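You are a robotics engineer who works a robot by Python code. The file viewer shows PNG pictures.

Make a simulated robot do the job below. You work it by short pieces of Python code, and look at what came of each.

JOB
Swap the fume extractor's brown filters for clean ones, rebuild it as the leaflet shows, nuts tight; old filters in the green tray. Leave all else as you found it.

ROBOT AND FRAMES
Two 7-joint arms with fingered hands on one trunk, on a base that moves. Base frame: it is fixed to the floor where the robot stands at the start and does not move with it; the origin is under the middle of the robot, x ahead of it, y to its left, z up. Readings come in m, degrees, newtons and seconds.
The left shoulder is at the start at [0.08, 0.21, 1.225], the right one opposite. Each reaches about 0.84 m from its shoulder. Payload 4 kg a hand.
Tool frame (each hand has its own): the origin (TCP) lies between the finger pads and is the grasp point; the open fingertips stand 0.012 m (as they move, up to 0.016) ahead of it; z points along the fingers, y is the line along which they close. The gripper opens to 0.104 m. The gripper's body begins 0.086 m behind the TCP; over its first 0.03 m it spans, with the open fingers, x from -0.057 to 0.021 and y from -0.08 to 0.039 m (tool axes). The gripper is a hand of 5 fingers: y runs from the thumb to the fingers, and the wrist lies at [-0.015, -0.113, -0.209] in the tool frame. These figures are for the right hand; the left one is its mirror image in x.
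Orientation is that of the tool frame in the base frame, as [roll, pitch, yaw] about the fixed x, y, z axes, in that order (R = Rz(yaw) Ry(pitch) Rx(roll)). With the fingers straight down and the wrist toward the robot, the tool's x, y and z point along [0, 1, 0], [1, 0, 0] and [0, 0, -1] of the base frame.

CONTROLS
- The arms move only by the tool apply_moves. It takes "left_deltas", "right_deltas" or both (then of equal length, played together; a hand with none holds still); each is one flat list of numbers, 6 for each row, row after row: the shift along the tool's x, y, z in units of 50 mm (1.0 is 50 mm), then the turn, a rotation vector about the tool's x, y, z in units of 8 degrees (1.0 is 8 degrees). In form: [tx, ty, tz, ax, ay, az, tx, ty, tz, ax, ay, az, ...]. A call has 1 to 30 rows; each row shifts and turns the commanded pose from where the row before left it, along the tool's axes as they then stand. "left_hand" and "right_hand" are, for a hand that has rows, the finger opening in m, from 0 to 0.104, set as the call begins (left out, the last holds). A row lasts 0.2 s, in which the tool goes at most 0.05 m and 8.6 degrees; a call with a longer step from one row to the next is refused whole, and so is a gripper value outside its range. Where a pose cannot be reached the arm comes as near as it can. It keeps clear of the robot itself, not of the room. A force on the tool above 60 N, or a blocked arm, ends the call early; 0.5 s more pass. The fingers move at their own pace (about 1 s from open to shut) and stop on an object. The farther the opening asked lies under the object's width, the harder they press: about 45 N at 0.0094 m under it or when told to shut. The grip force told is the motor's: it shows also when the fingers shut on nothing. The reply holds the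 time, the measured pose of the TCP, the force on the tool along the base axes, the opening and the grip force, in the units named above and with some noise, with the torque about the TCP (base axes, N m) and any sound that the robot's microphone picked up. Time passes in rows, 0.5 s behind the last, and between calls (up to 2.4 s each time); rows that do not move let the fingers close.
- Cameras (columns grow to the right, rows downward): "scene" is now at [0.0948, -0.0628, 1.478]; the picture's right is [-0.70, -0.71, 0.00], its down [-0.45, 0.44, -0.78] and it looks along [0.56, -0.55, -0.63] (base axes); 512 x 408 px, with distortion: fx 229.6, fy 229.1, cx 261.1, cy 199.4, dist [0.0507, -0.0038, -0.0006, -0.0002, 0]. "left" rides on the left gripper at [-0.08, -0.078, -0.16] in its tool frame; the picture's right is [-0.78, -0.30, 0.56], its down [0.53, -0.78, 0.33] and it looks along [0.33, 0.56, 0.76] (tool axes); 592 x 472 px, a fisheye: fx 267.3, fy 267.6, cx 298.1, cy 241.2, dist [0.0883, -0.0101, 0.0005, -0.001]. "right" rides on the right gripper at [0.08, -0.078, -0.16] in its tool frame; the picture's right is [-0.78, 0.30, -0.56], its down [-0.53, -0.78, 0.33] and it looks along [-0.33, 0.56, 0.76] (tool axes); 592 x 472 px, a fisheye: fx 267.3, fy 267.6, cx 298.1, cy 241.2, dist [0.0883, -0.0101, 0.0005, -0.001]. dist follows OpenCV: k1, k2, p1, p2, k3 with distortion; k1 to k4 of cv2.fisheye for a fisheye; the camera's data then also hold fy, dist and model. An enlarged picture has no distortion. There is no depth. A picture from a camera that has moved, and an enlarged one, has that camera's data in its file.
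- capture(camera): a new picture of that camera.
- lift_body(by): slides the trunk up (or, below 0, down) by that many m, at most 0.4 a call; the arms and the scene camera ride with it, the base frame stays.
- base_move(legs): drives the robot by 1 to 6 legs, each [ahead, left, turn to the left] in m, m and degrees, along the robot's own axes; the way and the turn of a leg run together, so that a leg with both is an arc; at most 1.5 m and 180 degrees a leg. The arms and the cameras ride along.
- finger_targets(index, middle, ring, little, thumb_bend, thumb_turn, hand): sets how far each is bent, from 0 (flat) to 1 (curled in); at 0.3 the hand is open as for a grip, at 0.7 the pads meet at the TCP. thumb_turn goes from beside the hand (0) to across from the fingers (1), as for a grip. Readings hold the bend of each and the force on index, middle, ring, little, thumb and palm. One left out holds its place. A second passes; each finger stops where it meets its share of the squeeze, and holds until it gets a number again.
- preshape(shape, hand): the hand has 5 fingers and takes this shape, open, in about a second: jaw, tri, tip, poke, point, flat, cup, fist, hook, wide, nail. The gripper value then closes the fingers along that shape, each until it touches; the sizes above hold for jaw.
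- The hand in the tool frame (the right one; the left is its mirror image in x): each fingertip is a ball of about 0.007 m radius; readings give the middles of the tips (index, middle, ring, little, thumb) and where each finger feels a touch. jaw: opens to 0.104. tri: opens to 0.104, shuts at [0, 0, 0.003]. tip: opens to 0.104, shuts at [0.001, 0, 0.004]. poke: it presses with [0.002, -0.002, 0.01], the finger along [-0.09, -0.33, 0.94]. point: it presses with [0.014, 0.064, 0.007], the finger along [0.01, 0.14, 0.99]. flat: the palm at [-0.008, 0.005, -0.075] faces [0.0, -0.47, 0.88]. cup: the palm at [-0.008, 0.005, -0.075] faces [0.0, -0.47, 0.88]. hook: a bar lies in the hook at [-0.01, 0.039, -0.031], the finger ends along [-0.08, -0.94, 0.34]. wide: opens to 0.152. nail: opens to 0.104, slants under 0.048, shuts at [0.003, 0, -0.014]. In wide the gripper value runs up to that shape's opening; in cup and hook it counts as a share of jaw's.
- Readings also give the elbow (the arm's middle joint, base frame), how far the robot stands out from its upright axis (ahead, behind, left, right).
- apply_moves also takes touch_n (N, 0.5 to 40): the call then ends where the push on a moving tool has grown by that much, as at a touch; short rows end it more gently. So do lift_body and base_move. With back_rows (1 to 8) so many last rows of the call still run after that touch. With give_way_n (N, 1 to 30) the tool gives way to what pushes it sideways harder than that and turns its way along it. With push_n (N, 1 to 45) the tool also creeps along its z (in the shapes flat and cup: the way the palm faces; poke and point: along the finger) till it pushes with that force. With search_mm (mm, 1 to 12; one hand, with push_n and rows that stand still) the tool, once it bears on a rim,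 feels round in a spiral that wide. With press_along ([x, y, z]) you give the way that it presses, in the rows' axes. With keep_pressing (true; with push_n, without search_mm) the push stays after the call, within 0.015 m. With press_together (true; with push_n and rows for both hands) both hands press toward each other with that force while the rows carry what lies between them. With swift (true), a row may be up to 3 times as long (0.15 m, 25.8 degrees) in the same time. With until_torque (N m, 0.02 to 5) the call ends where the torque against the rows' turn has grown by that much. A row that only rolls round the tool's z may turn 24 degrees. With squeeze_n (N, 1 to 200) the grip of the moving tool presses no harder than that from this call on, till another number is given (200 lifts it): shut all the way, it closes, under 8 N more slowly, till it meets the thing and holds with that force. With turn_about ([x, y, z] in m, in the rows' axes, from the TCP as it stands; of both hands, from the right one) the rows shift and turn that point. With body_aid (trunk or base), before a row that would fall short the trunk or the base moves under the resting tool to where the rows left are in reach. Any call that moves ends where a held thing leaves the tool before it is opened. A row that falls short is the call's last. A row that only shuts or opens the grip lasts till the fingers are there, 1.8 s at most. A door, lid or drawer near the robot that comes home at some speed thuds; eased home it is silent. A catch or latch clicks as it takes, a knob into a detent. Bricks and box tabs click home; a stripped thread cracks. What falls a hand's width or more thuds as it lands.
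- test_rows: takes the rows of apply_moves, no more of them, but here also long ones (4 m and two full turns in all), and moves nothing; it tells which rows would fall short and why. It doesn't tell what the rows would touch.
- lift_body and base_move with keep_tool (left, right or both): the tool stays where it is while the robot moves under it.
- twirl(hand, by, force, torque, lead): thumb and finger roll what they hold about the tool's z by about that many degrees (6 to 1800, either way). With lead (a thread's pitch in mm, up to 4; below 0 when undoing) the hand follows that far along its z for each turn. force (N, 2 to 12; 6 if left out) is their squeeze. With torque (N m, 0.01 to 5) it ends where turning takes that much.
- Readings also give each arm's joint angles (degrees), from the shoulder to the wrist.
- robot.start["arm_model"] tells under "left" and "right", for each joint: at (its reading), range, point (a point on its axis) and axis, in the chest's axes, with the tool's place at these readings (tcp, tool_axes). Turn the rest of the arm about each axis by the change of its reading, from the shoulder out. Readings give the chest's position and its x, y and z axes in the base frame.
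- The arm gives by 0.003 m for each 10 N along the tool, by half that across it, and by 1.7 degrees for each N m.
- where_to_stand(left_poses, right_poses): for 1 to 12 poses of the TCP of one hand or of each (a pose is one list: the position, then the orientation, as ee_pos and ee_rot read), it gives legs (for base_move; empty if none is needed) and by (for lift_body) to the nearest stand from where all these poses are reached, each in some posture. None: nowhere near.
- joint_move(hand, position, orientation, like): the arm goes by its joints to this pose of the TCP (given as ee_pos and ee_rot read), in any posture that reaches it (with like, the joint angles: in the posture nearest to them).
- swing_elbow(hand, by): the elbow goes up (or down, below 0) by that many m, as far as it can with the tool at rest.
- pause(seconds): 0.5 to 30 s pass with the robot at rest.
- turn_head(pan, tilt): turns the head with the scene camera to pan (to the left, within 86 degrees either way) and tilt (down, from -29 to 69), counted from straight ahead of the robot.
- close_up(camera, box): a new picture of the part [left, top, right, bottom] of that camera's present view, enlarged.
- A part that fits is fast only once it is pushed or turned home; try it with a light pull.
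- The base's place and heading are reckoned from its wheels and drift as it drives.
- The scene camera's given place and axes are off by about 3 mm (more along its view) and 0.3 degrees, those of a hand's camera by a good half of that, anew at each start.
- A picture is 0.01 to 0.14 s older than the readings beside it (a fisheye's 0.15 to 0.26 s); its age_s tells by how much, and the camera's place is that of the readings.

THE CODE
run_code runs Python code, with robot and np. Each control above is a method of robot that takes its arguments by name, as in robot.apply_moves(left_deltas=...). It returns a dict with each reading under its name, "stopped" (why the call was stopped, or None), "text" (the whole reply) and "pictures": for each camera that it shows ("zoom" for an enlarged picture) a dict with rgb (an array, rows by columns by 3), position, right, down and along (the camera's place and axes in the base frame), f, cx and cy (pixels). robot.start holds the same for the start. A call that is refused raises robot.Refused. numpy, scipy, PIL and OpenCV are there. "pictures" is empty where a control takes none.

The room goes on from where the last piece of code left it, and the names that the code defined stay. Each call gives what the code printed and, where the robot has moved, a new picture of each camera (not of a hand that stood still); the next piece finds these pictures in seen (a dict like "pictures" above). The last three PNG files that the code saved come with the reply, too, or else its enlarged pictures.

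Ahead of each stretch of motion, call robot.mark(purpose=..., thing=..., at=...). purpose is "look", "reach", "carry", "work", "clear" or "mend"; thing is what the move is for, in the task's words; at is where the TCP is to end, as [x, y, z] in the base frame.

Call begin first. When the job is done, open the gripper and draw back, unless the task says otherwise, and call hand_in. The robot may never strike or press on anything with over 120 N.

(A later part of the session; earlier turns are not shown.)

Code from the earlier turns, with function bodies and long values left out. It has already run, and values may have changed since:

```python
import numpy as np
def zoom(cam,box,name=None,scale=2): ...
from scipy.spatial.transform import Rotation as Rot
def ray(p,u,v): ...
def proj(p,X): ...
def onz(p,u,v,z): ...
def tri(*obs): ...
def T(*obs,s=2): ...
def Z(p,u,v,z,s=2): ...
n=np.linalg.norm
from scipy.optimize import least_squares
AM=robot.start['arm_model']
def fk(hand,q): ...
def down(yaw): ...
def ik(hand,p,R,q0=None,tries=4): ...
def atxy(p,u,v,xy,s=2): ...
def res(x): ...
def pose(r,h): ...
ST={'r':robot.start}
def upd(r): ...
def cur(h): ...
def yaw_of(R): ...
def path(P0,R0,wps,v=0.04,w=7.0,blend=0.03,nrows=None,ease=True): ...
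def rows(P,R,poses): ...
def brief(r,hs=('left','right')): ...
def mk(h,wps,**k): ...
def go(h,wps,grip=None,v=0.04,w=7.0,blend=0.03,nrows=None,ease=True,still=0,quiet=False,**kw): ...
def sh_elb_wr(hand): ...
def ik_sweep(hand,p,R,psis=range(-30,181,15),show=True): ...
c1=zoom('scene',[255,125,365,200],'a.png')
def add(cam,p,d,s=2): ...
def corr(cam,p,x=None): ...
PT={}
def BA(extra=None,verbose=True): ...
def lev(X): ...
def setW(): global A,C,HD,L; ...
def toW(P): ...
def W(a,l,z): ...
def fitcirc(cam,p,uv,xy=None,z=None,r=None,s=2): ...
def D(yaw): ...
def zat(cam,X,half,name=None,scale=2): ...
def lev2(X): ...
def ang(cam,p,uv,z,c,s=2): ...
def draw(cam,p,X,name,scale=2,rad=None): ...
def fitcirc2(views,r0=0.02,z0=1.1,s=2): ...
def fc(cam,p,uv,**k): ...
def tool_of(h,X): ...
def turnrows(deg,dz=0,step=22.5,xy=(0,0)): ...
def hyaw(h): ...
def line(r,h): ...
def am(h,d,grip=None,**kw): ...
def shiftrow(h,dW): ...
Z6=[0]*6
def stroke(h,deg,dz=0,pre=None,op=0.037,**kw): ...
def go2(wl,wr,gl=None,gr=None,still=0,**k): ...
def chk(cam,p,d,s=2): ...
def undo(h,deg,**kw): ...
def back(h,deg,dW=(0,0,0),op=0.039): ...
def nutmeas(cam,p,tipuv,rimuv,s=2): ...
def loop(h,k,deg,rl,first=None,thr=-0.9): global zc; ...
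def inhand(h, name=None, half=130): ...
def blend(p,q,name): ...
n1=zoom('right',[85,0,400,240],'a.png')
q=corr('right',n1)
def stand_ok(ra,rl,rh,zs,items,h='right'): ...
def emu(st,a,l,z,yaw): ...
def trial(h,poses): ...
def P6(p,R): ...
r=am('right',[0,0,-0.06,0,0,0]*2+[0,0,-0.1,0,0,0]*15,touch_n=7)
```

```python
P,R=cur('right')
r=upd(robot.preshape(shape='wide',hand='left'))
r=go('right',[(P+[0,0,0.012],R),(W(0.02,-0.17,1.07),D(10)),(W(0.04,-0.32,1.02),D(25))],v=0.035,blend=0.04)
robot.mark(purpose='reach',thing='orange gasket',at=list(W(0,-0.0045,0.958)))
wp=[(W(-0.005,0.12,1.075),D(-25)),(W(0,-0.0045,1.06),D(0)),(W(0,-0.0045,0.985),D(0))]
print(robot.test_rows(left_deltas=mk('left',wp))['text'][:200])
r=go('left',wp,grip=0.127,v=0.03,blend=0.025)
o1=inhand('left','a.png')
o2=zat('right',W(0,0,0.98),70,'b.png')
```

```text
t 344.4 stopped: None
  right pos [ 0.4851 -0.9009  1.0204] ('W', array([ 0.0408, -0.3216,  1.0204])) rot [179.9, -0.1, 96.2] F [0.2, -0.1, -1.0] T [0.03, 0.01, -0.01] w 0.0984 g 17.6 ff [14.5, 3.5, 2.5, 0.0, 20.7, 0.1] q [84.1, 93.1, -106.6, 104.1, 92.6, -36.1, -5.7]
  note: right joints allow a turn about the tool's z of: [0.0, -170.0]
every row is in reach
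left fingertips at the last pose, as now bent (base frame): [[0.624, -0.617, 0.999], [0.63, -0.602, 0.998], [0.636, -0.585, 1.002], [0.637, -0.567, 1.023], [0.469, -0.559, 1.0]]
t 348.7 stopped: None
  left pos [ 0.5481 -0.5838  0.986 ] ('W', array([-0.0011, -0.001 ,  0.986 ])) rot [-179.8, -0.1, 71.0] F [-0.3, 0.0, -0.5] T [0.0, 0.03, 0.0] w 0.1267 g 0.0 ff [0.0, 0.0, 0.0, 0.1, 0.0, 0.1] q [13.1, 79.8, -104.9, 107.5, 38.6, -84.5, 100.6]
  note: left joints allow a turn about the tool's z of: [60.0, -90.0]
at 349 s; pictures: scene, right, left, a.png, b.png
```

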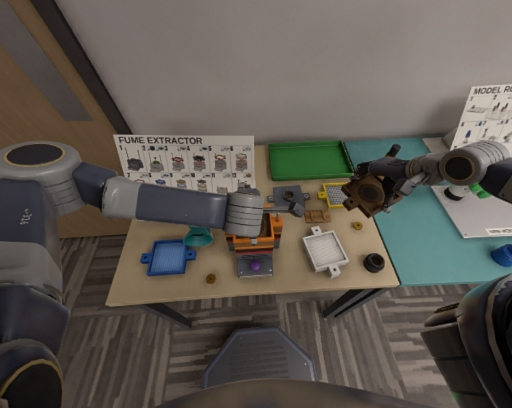

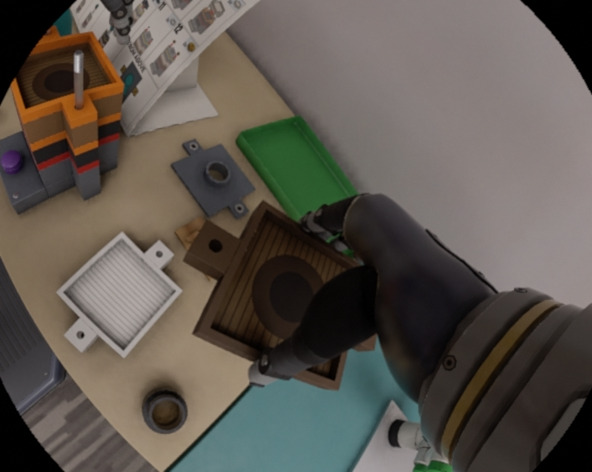

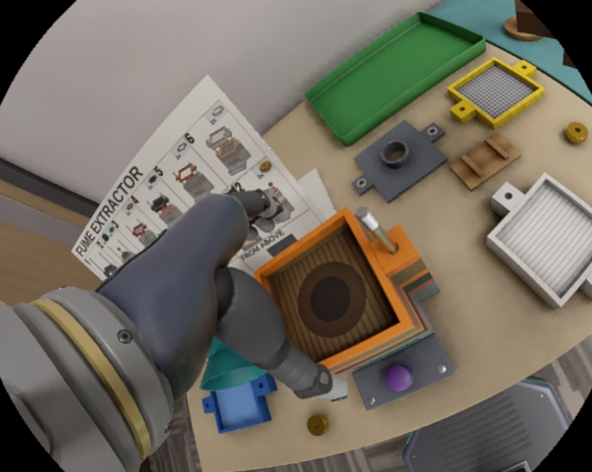

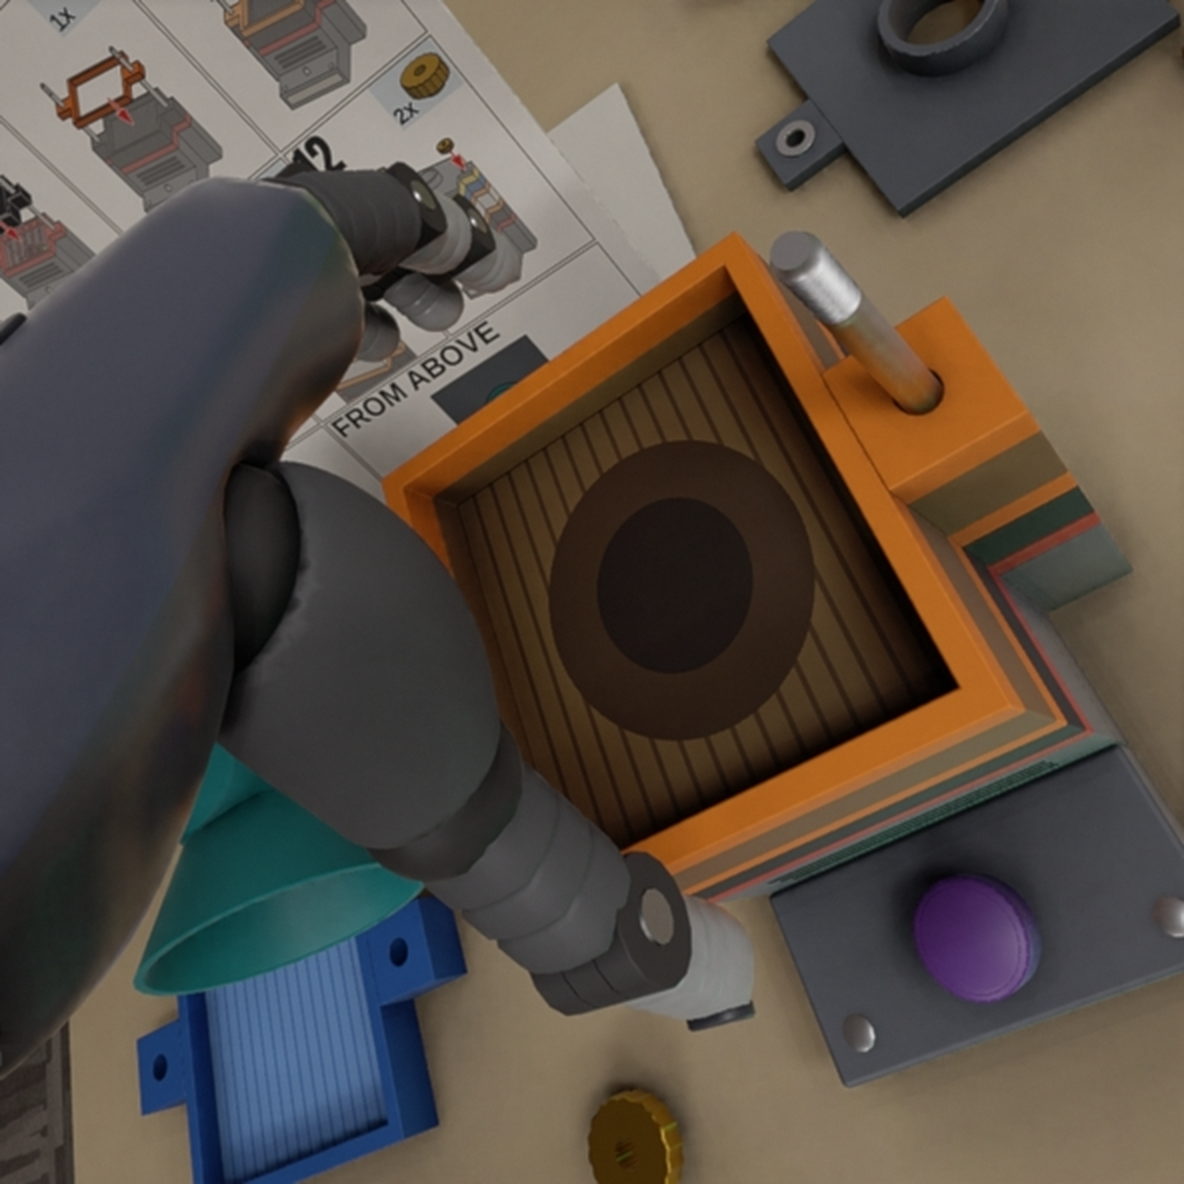

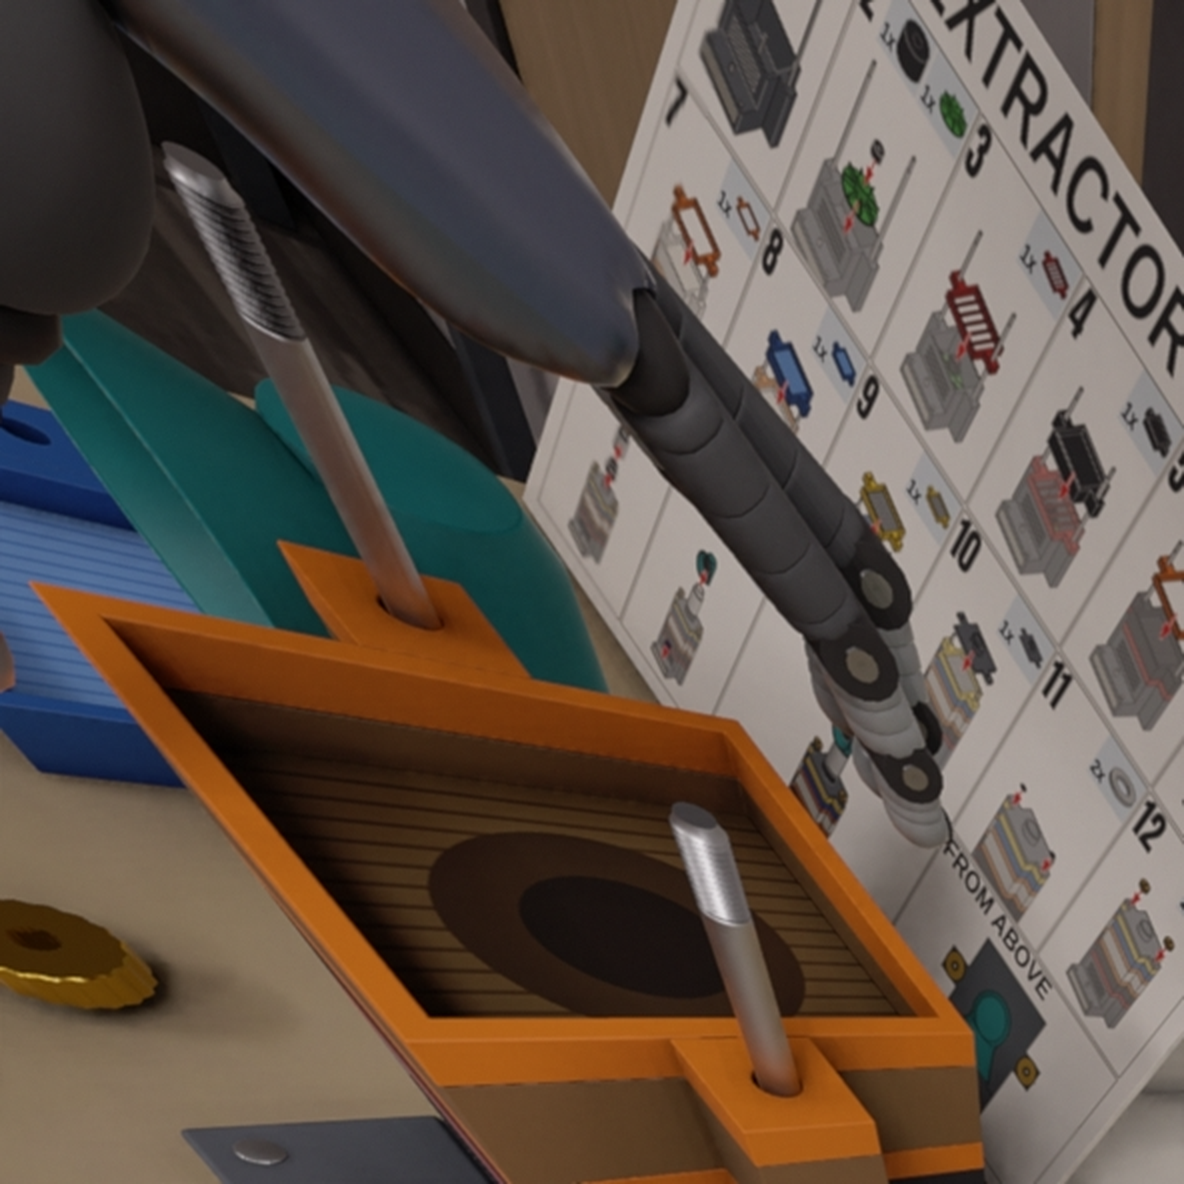

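```python
chk('left',o1,dict(rodR=(795,252),scL=(859,1033),o2FRt=(1008,705)))
r=go('left',[(W(0,-0.0035,0.9578),D(0))],v=0.01)
am('left',Z6*2,0.095,squeeze_n=18); print(ST['r']['left_touch'],ST['r']['left_ee_rot'])
O0=cur('left')
robot.mark(purpose='carry',thing='orange gasket',at=list(W(-0.02,0.22,1.06)))
r=am('left',[0,0,-0.06,0,0,0]*4+Z6*2,touch_n=6); print(r['left_touch'],r['left_ee_rot'])
OREF=inhand('left','a.png'); OREFP=cur('left')
o2=zat('right',W(0,0,0.98),70,'b.png')
```

```text
rodR [-0.073   0.5258]
scL [-1.0467  2.3404]
o2FRt [-0.3926  1.1964]
t 350.2 stopped: None
  left pos [ 0.5487 -0.5882  0.9581] ('W', array([ 0.0009, -0.005 ,  0.9581])) rot [179.7, 0.2, 71.5] F [-0.1, 0.3, -0.2] T [-0.02, 0.03, 0.02] w 0.1267 g 0.0 ff [0.0, 0.0, 0.0, 0.1, 0.1, 0.0] q [12.4, 76.1, -108.1, 104.7, 33.9, -82.4, 102.4]
  note: left joints allow a turn about the tool's z of: [60.0, -90.0]
351.6 W [-0.0003 -0.0052  0.958 ] yaw -0.0 F [-1.2, 0.5, 4.1] Tz -0.05 w 0.105 ff [12.9, 3.9, 3.5, 0.0, 21.1, 0.0] 
[[-0.0064, 0.0534, -0.0064], [0.011, 0.0534, 0.004], [0.028, 0.0542, -0.0002], None, [-0.0012, -0.0561, -0.0057]] [-180.0, 0.3, 71.3]
353.2 W [ 0.001  -0.0052  0.9688] yaw 0.1 F [0.6, 0.2, -0.5] Tz 0.0 w 0.1037 ff [12.9, 3.7, 2.9, 0.1, 19.1, 0.0] 
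[[-0.0063, 0.0537, -0.0036], [0.0102, 0.0539, 0.0038], [0.027, 0.054, 0.0005], None, [-0.0008, -0.0565, -0.0042]] [179.9, 0.2, 71.4]
at 353 s; pictures: scene, left, a.png, b.png
```

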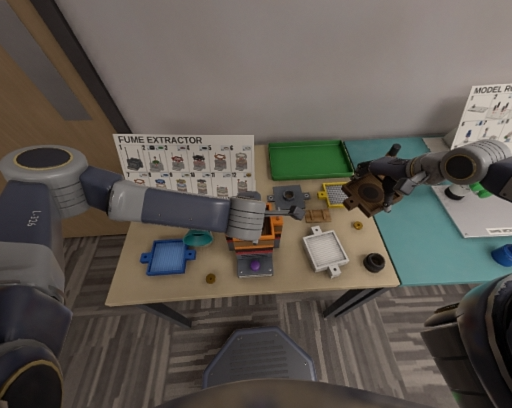

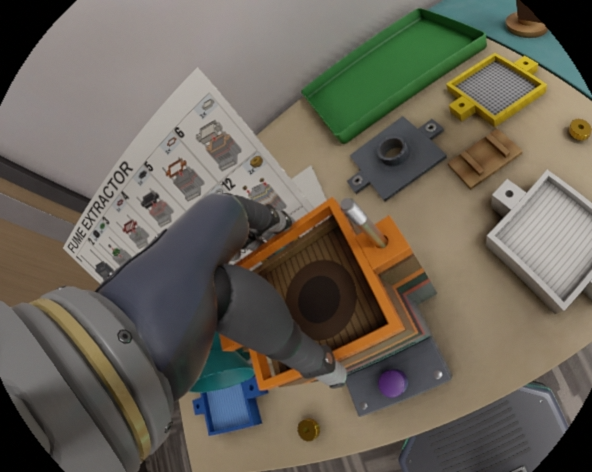

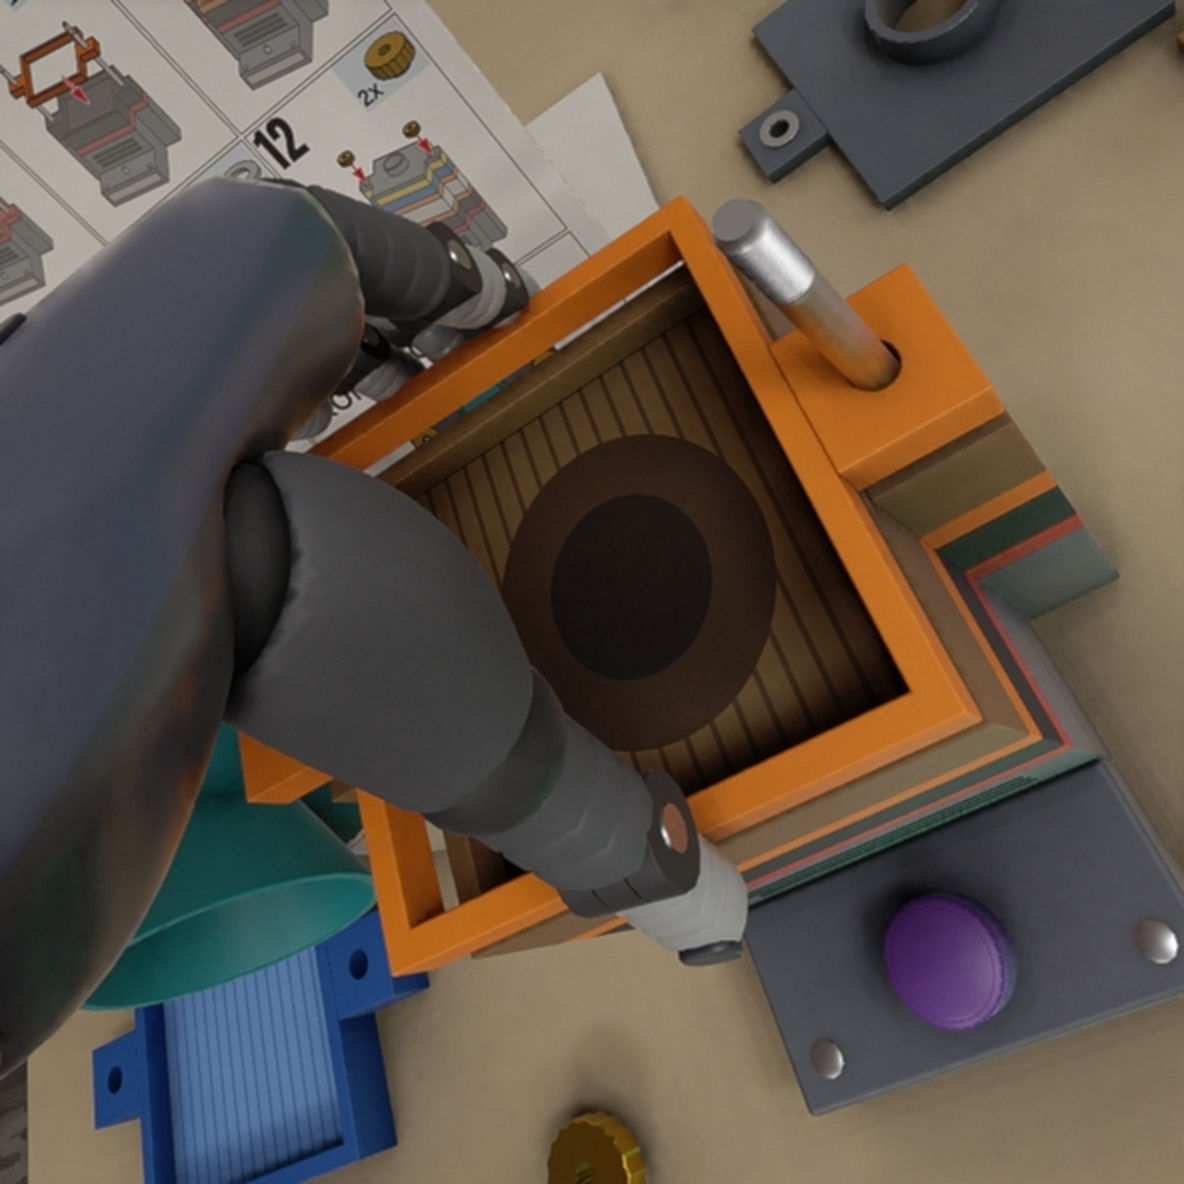

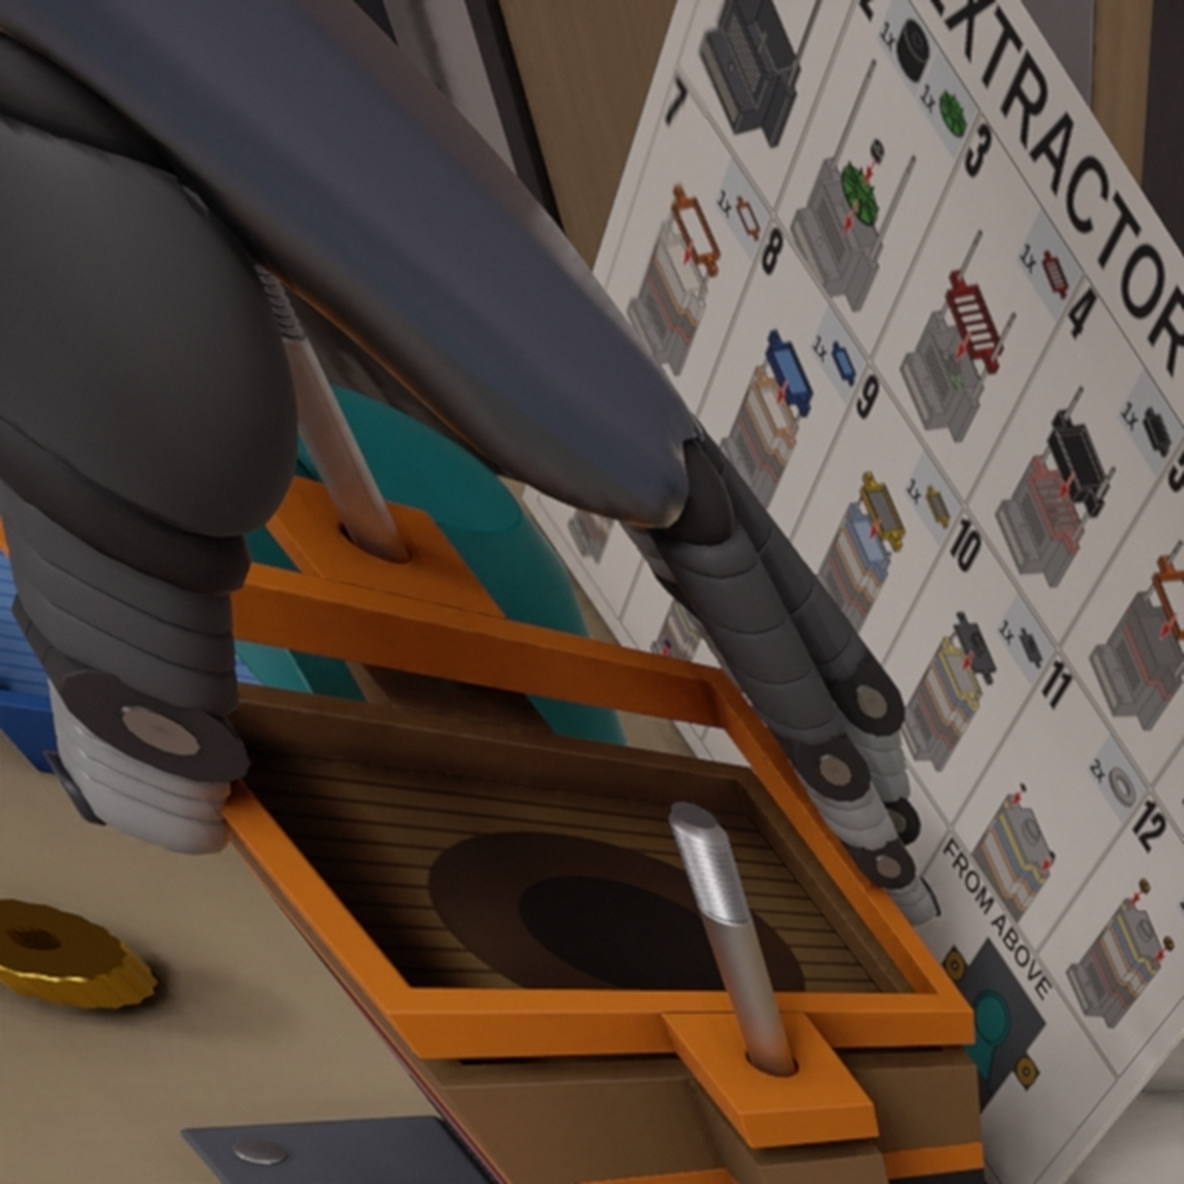

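```python
r=am('left',[0,0,-0.08,0,0,0]*8,touch_n=4); print(r['left_touch'])
o3=inhand('left'); blend(OREF,o3,'a.png')
o2=zat('right',W(0,0,1.0),70,'b.png')
```

```text
355.2 W [ 0.0003 -0.0048  1.0014] yaw 0.2 F [-0.6, 0.3, -0.2] Tz -0.02 w 0.1037 ff [12.8, 3.8, 3.1, 0.0, 19.1, 0.1] 
[[-0.006, 0.0531, -0.0034], [0.0112, 0.0539, 0.0036], [0.0272, 0.0543, -0.0004], None, [0.0002, -0.0556, -0.0043]]
at 355 s; pictures: scene, left, a.png, b.png
```

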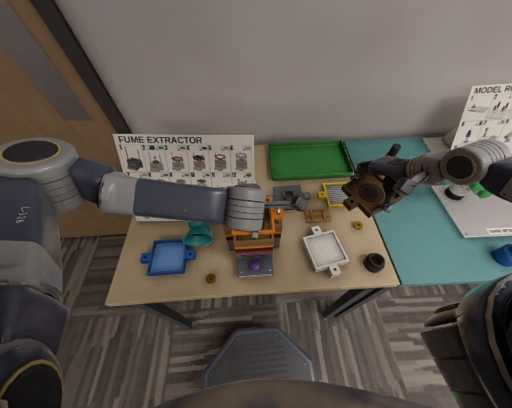

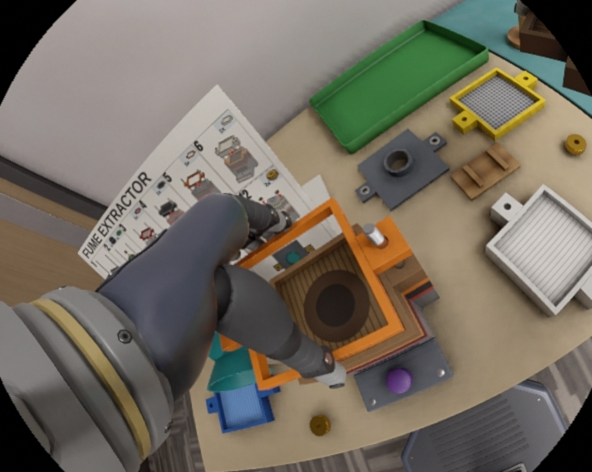

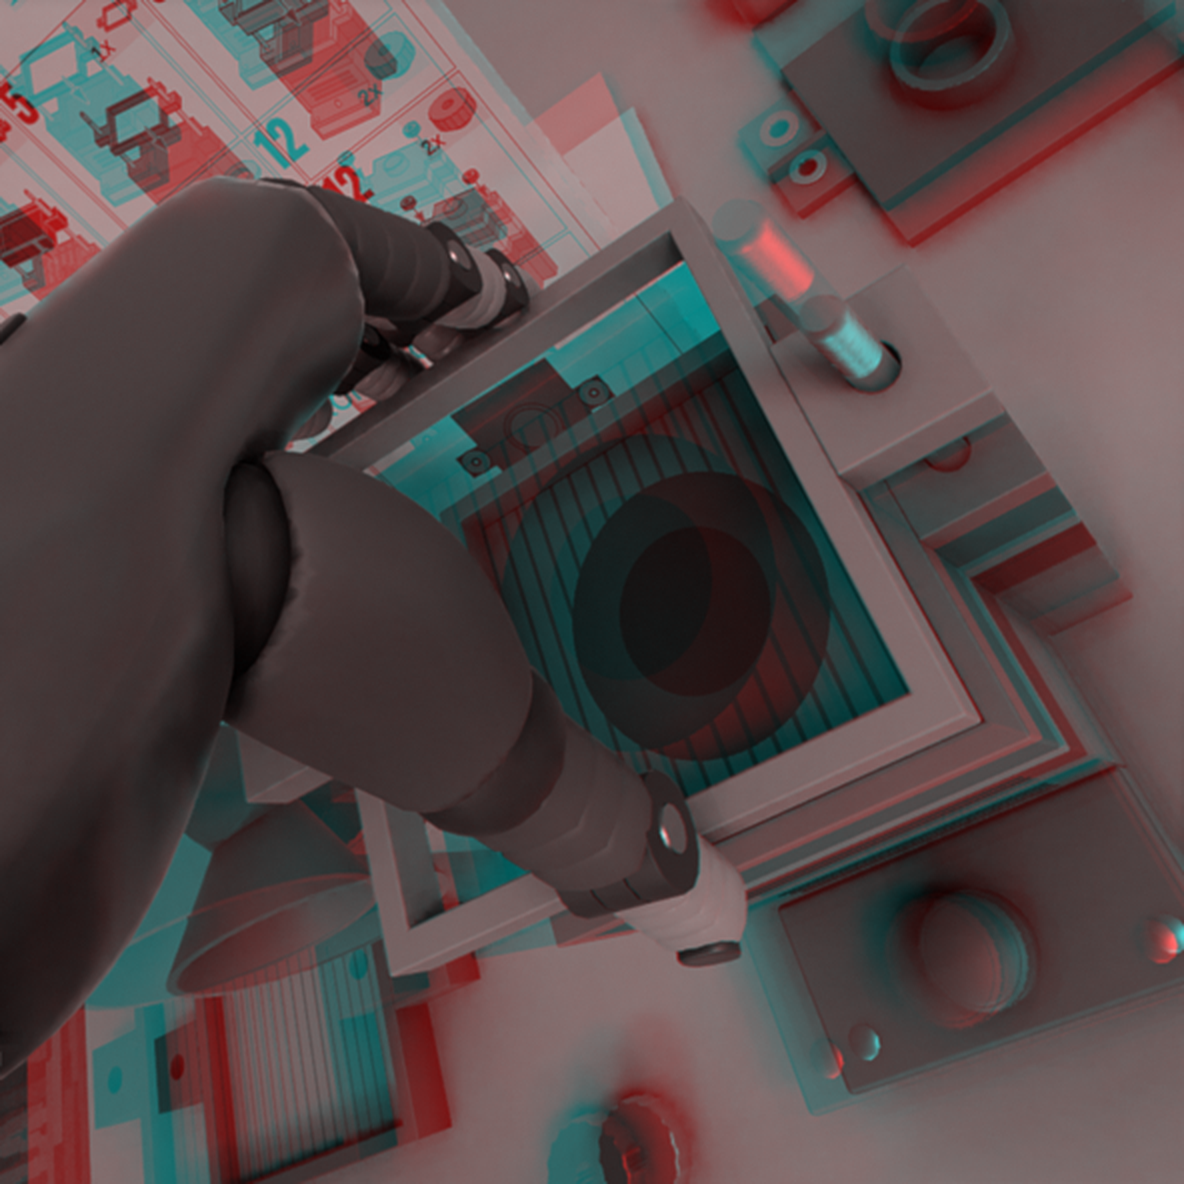

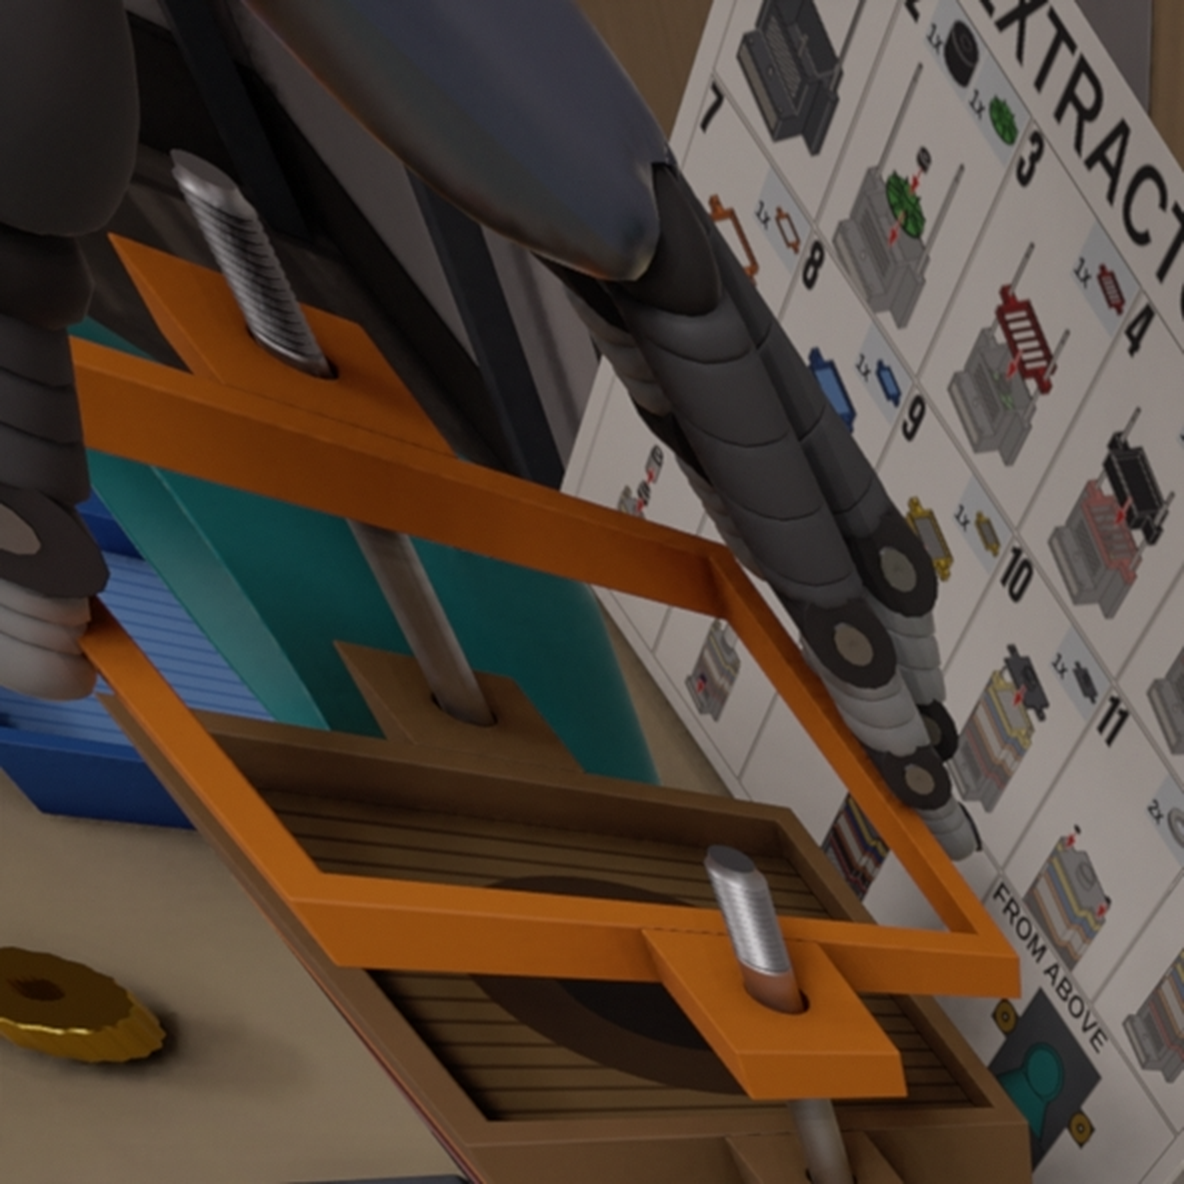

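```python
OREF=o3; OREFP=cur('left')
r=am('left',[0,0,-0.1,0,0,0]*11,touch_n=5)
P,R=cur('left')
r=go('left',[(P+[0,0,0.014],R),(W(-0.03,0.21,1.07),D(-40))],v=0.03)
def drive(a,l,hdg):
    x,y,th=ST['r']['robot x, y, heading']; g=W(a,l,0)[:2]
    dth=np.radians(HD+hdg-th); c,s_=np.cos(np.radians(th)),np.sin(np.radians(th))
    dl=np.array([[c,s_],[-s_,c]])@(g-np.array([x,y]))
    V=np.array([[np.sin(dth),-(1-np.cos(dth))],[1-np.cos(dth),np.sin(dth)]])/dth
    leg=np.linalg.solve(V,dl); print('leg',leg,np.degrees(dth))
    r=upd(robot.base_move(legs=[[float(leg[0]),float(leg[1]),float(np.degrees(dth))]])); brief(r)
    x,y,th=r['robot x, y, heading']; print('robot in W',toW(np.array([x,y,0])),th-HD); return r
robot.mark(purpose='carry',thing='thin brown filter',at=list(W(0.375,-0.322,0.82)))
r=drive(-0.31,-0.12,30)
r=upd(robot.turn_head(pan=-28,tilt=55))
```

```text
357.9 W [-0.0009 -0.0053  1.0569] yaw 0.1 F [0.6, -0.4, -0.1] Tz 0.03 w 0.1038 ff [12.9, 4.0, 2.5, 0.0, 18.9, 0.1] 
t 360.4 stopped: None
  left pos [ 0.5905 -0.3763  1.0691] ('W', array([-0.0274,  0.2091,  1.0691])) rot [179.6, 0.2, 31.8] F [0.0, 0.2, -1.2] T [-0.02, 0.0, 0.02] w 0.1001 g 18.4 ff [11.3, 4.0, 3.1, 0.0, 18.2, 0.0] q [77.9, 91.4, -96.7, 122.0, 85.0, -46.2, 4.4]
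  note: left joints allow a turn about the tool's z of: [190.0, -140.0]
leg [ 0.0764 -0.1538] 28.415714609772273
t 362.7 stopped: None
  left pos [ 0.5774 -0.338   1.0696] ('W', array([-0.0521,  0.2412,  1.0696])) rot [179.9, 0.1, 59.1] F [-0.3, -0.3, -0.8] T [0.01, -0.05, 0.0] w 0.1001 g 17.8 ff [11.3, 4.0, 3.2, 0.0, 18.1, 0.0] q [77.9, 91.5, -96.6, 122.2, 85.1, -46.3, 4.5]
  right pos [ 0.727  -0.8518  1.0196] ('W', array([ 0.2542, -0.1976,  1.0196])) rot [179.9, -0.1, 123.5] F [0.5, 0.1, 0.1] T [0.0, -0.01, 0.04] w 0.1055 g 18.3 ff [9.8, 5.2, 3.3, 0.1, 18.1, 0.1] q [83.7, 93.0, -107.8, 103.9, 92.1, -35.0, -5.5]
robot in W [-0.3054 -0.1287  0.    ] 28.78428539022773
at 364 s; pictures: scene, right, left
```

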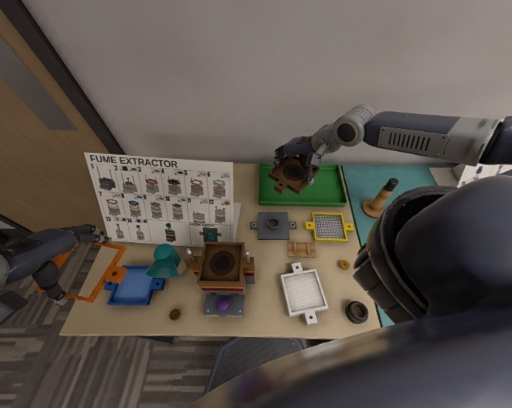

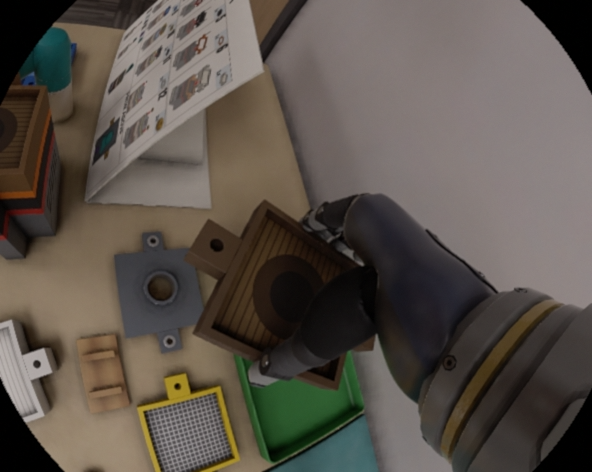

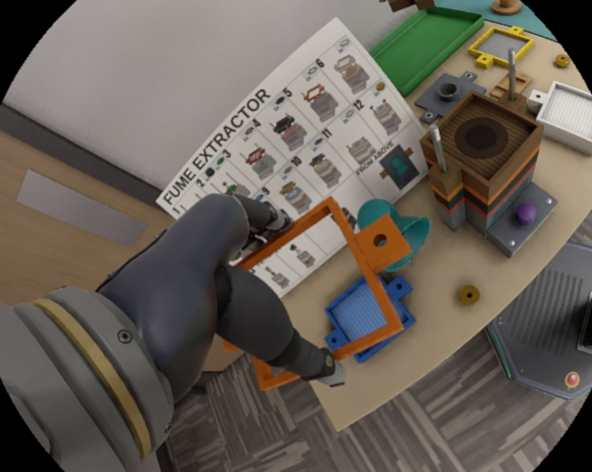

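```python
WM={k:toW(v) for k,v in PT.items() if not k.startswith('s0')}
p1=zoom('scene',[185,232,265,322],'a.png')
p2=zoom('scene',[255,200,365,330],'b.png')
p3=zoom('left',[415,30,592,255],'c.png')
```

```text
at 364 s; pictures: a.png, b.png, c.png
```

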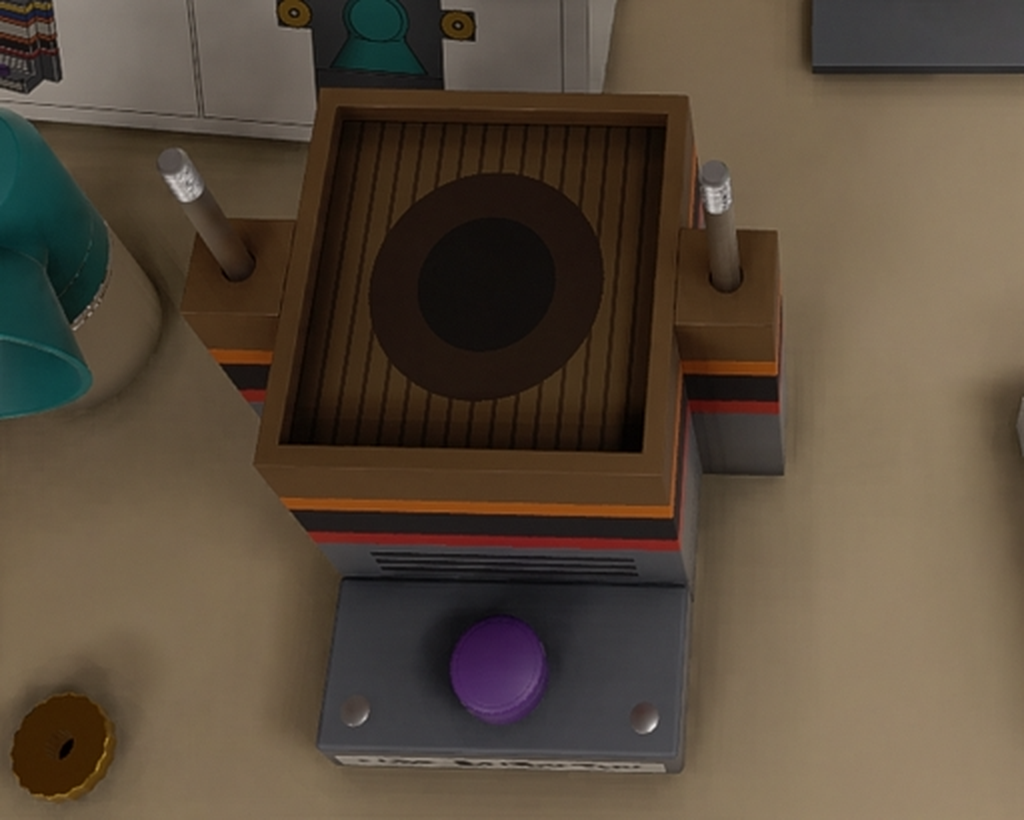

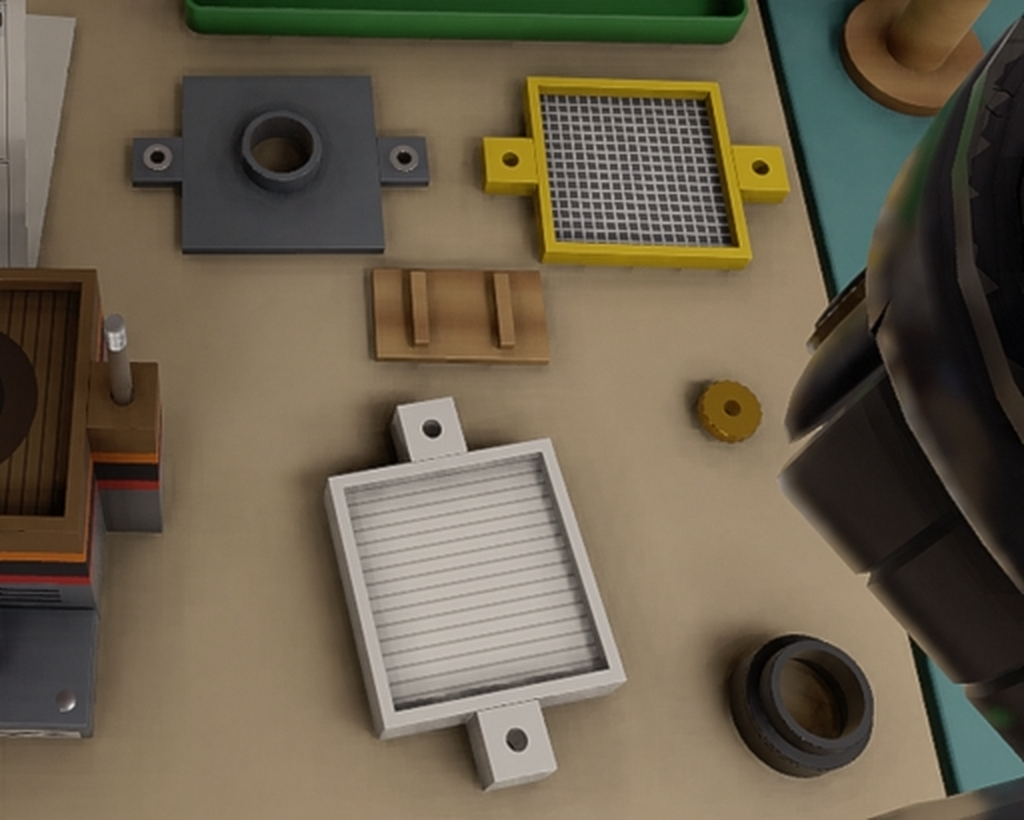

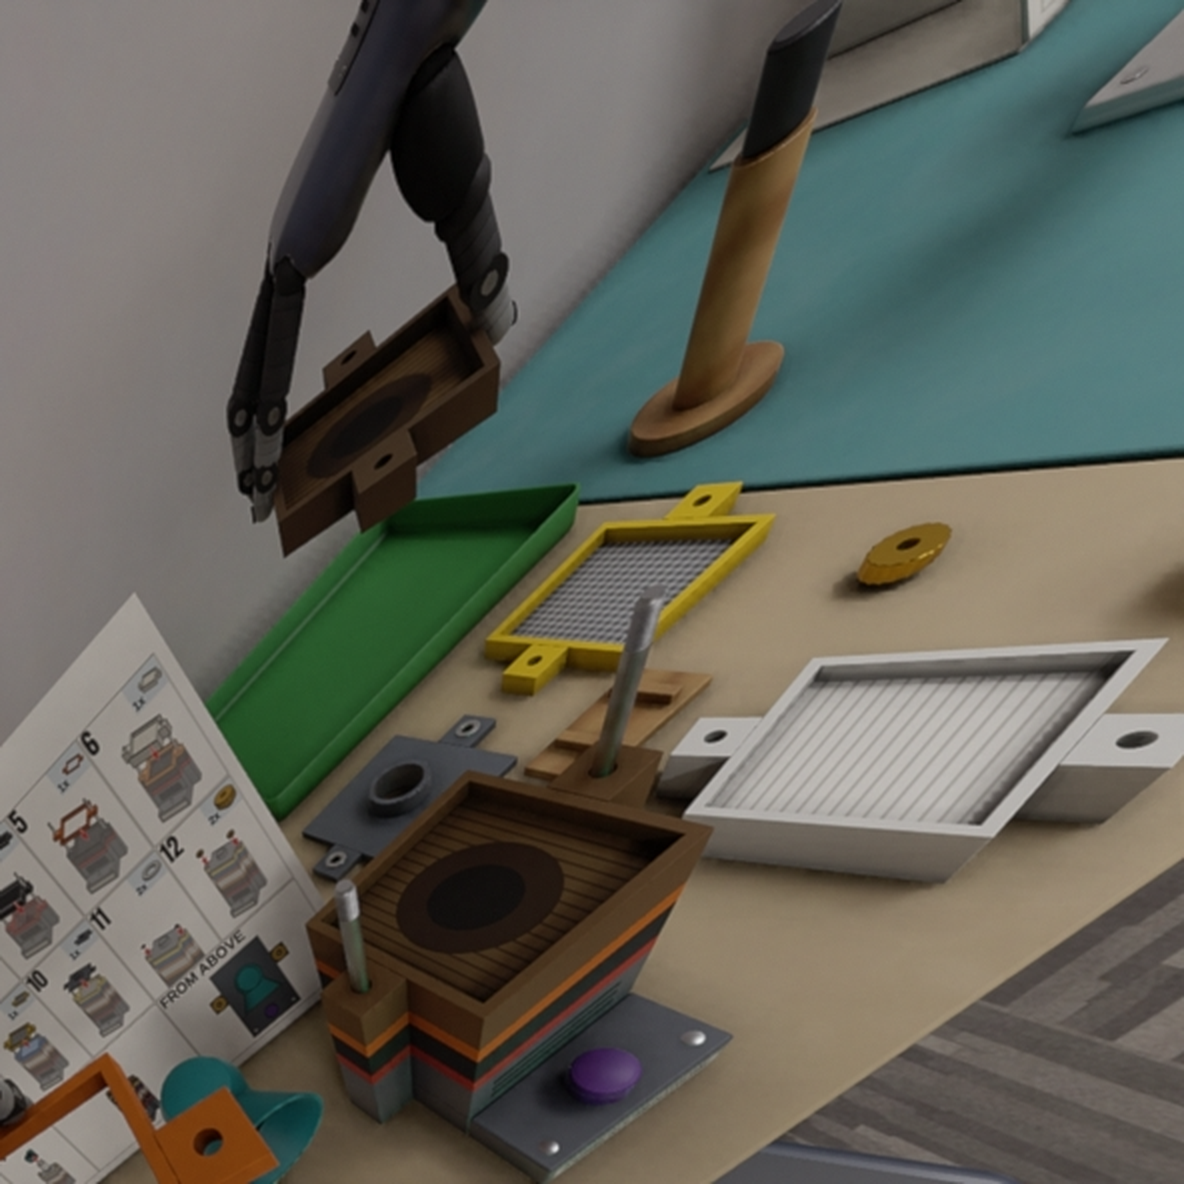

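```python
def register(views,s=2,apply=True):
    global C,A,L,HD
    ob=[(ray(corr(c,p),(u+.5)/s-.5,(v+.5)/s-.5),WM[k],c+':'+k) for c,p,d in views for k,(u,v) in d.items()]
    def f(x):
        a=np.array([np.cos(x[2]),np.sin(x[2])]); l=np.array([-a[1],a[0]]); o_=[]
        for (o,d),w,_ in ob:
            X=np.r_[x[:2]+w[0]*a+w[1]*l,w[2]]; o_+=list(np.cross(X-o,d))
        return np.array(o_)
    s_=least_squares(f,np.r_[C,np.radians(HD)],x_scale=1e-3); e=n(s_.fun.reshape(-1,3),axis=1)*1000
    print('shift',(s_.x[:2]-C)*1000,'turn',np.degrees(s_.x[2])-HD,'res',{o[2]:round(float(x),1) for o,x in zip(ob,e)})
    if apply:
        C=s_.x[:2]; HD=np.degrees(s_.x[2]); A=np.array([np.cos(s_.x[2]),np.sin(s_.x[2])]); L=np.array([-A[1],A[0]])
        for k in WM: PT[k]=W(*WM[k])
register([('scene',p1,dict(rodL=(172,159),rodR=(715,171),scL=(355,711),scR=(644,718))),
('scene',p2,dict(whB=(431,429),whF=(517,740),wBR=(550,439),wFR=(626,681),wdBL=(371,269),wdBR=(541,269))),
('left',p3,dict(rodL=(344,886),rodR=(652,594),whB=(715,737),whF=(1136,740),scL=(551,1147),scR=(694,1039),trFR=(578,486)))])
def partpose(h,centre,yaw,off):
    R=D(yaw); return (np.array(centre)-R@np.array(off),R)
offR=np.array([-0.0045,0,0])
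tgt=partpose('right',W(0.375,-0.322,0.865),65,offR)
wp=[(W(0.35,-0.30,0.97),D(63)),tgt]
print(robot.test_rows(right_deltas=mk('right',wp+[(tgt[0]-[0,0,0.048],tgt[1])]))['text'][:300])
```

```text
shift [ 1.3517 -6.3915] turn -0.5915289980901868 res {'scene:rodL': 0.5, 'scene:rodR': 0.8, 'scene:scL': 0.2, 'scene:scR': 0.6, 'scene:whB': 0.2, 'scene:whF': 0.4, 'scene:wBR': 0.5, 'scene:wFR': 0.5, 'scene:wdBL': 0.7, 'scene:wdBR': 2.1, 'left:rodL': 0.2, 'left:rodR': 0.9, 'left:whB': 1.1, 'left:whF': 1.0, 'left:scL': 1.5, 'left:scR': 0.6, 'left:trFR': 1.3}
every row is in reach
right fingertips at the last pose, as now bent (base frame): [[0.834, -0.965, 0.816], [0.845, -0.979, 0.814], [0.857, -0.99, 0.818], [0.864, -1.005, 0.835], [0.754, -1.058, 0.817]]
at 364 s; pictures: scene
```

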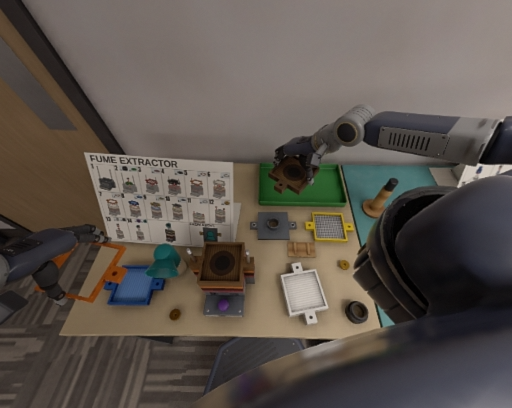

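```python
r=go('right',wp,v=0.03,blend=0.04)
q1=inhand('right','a.png',180)
q2=zat('scene',W(0.375,-0.27,0.83),55,'b.png')
```

```text
t 366.8 stopped: None
  right pos [ 0.7963 -1.0125  0.8661] ('W', array([ 0.3713, -0.3182,  0.8661])) rot [179.9, 0.1, 135.4] F [-0.5, -0.6, -1.0] T [0.0, 0.02, -0.01] w 0.1055 g 18.0 ff [9.7, 5.1, 3.2, 0.0, 17.9, 0.0] q [71.5, 65.4, -94.3, 42.0, 115.3, -56.1, -80.0]
  note: right joints allow a turn about the tool's z of: [30.0, -30.0]
at 367 s; pictures: scene, right, a.png, b.png
```

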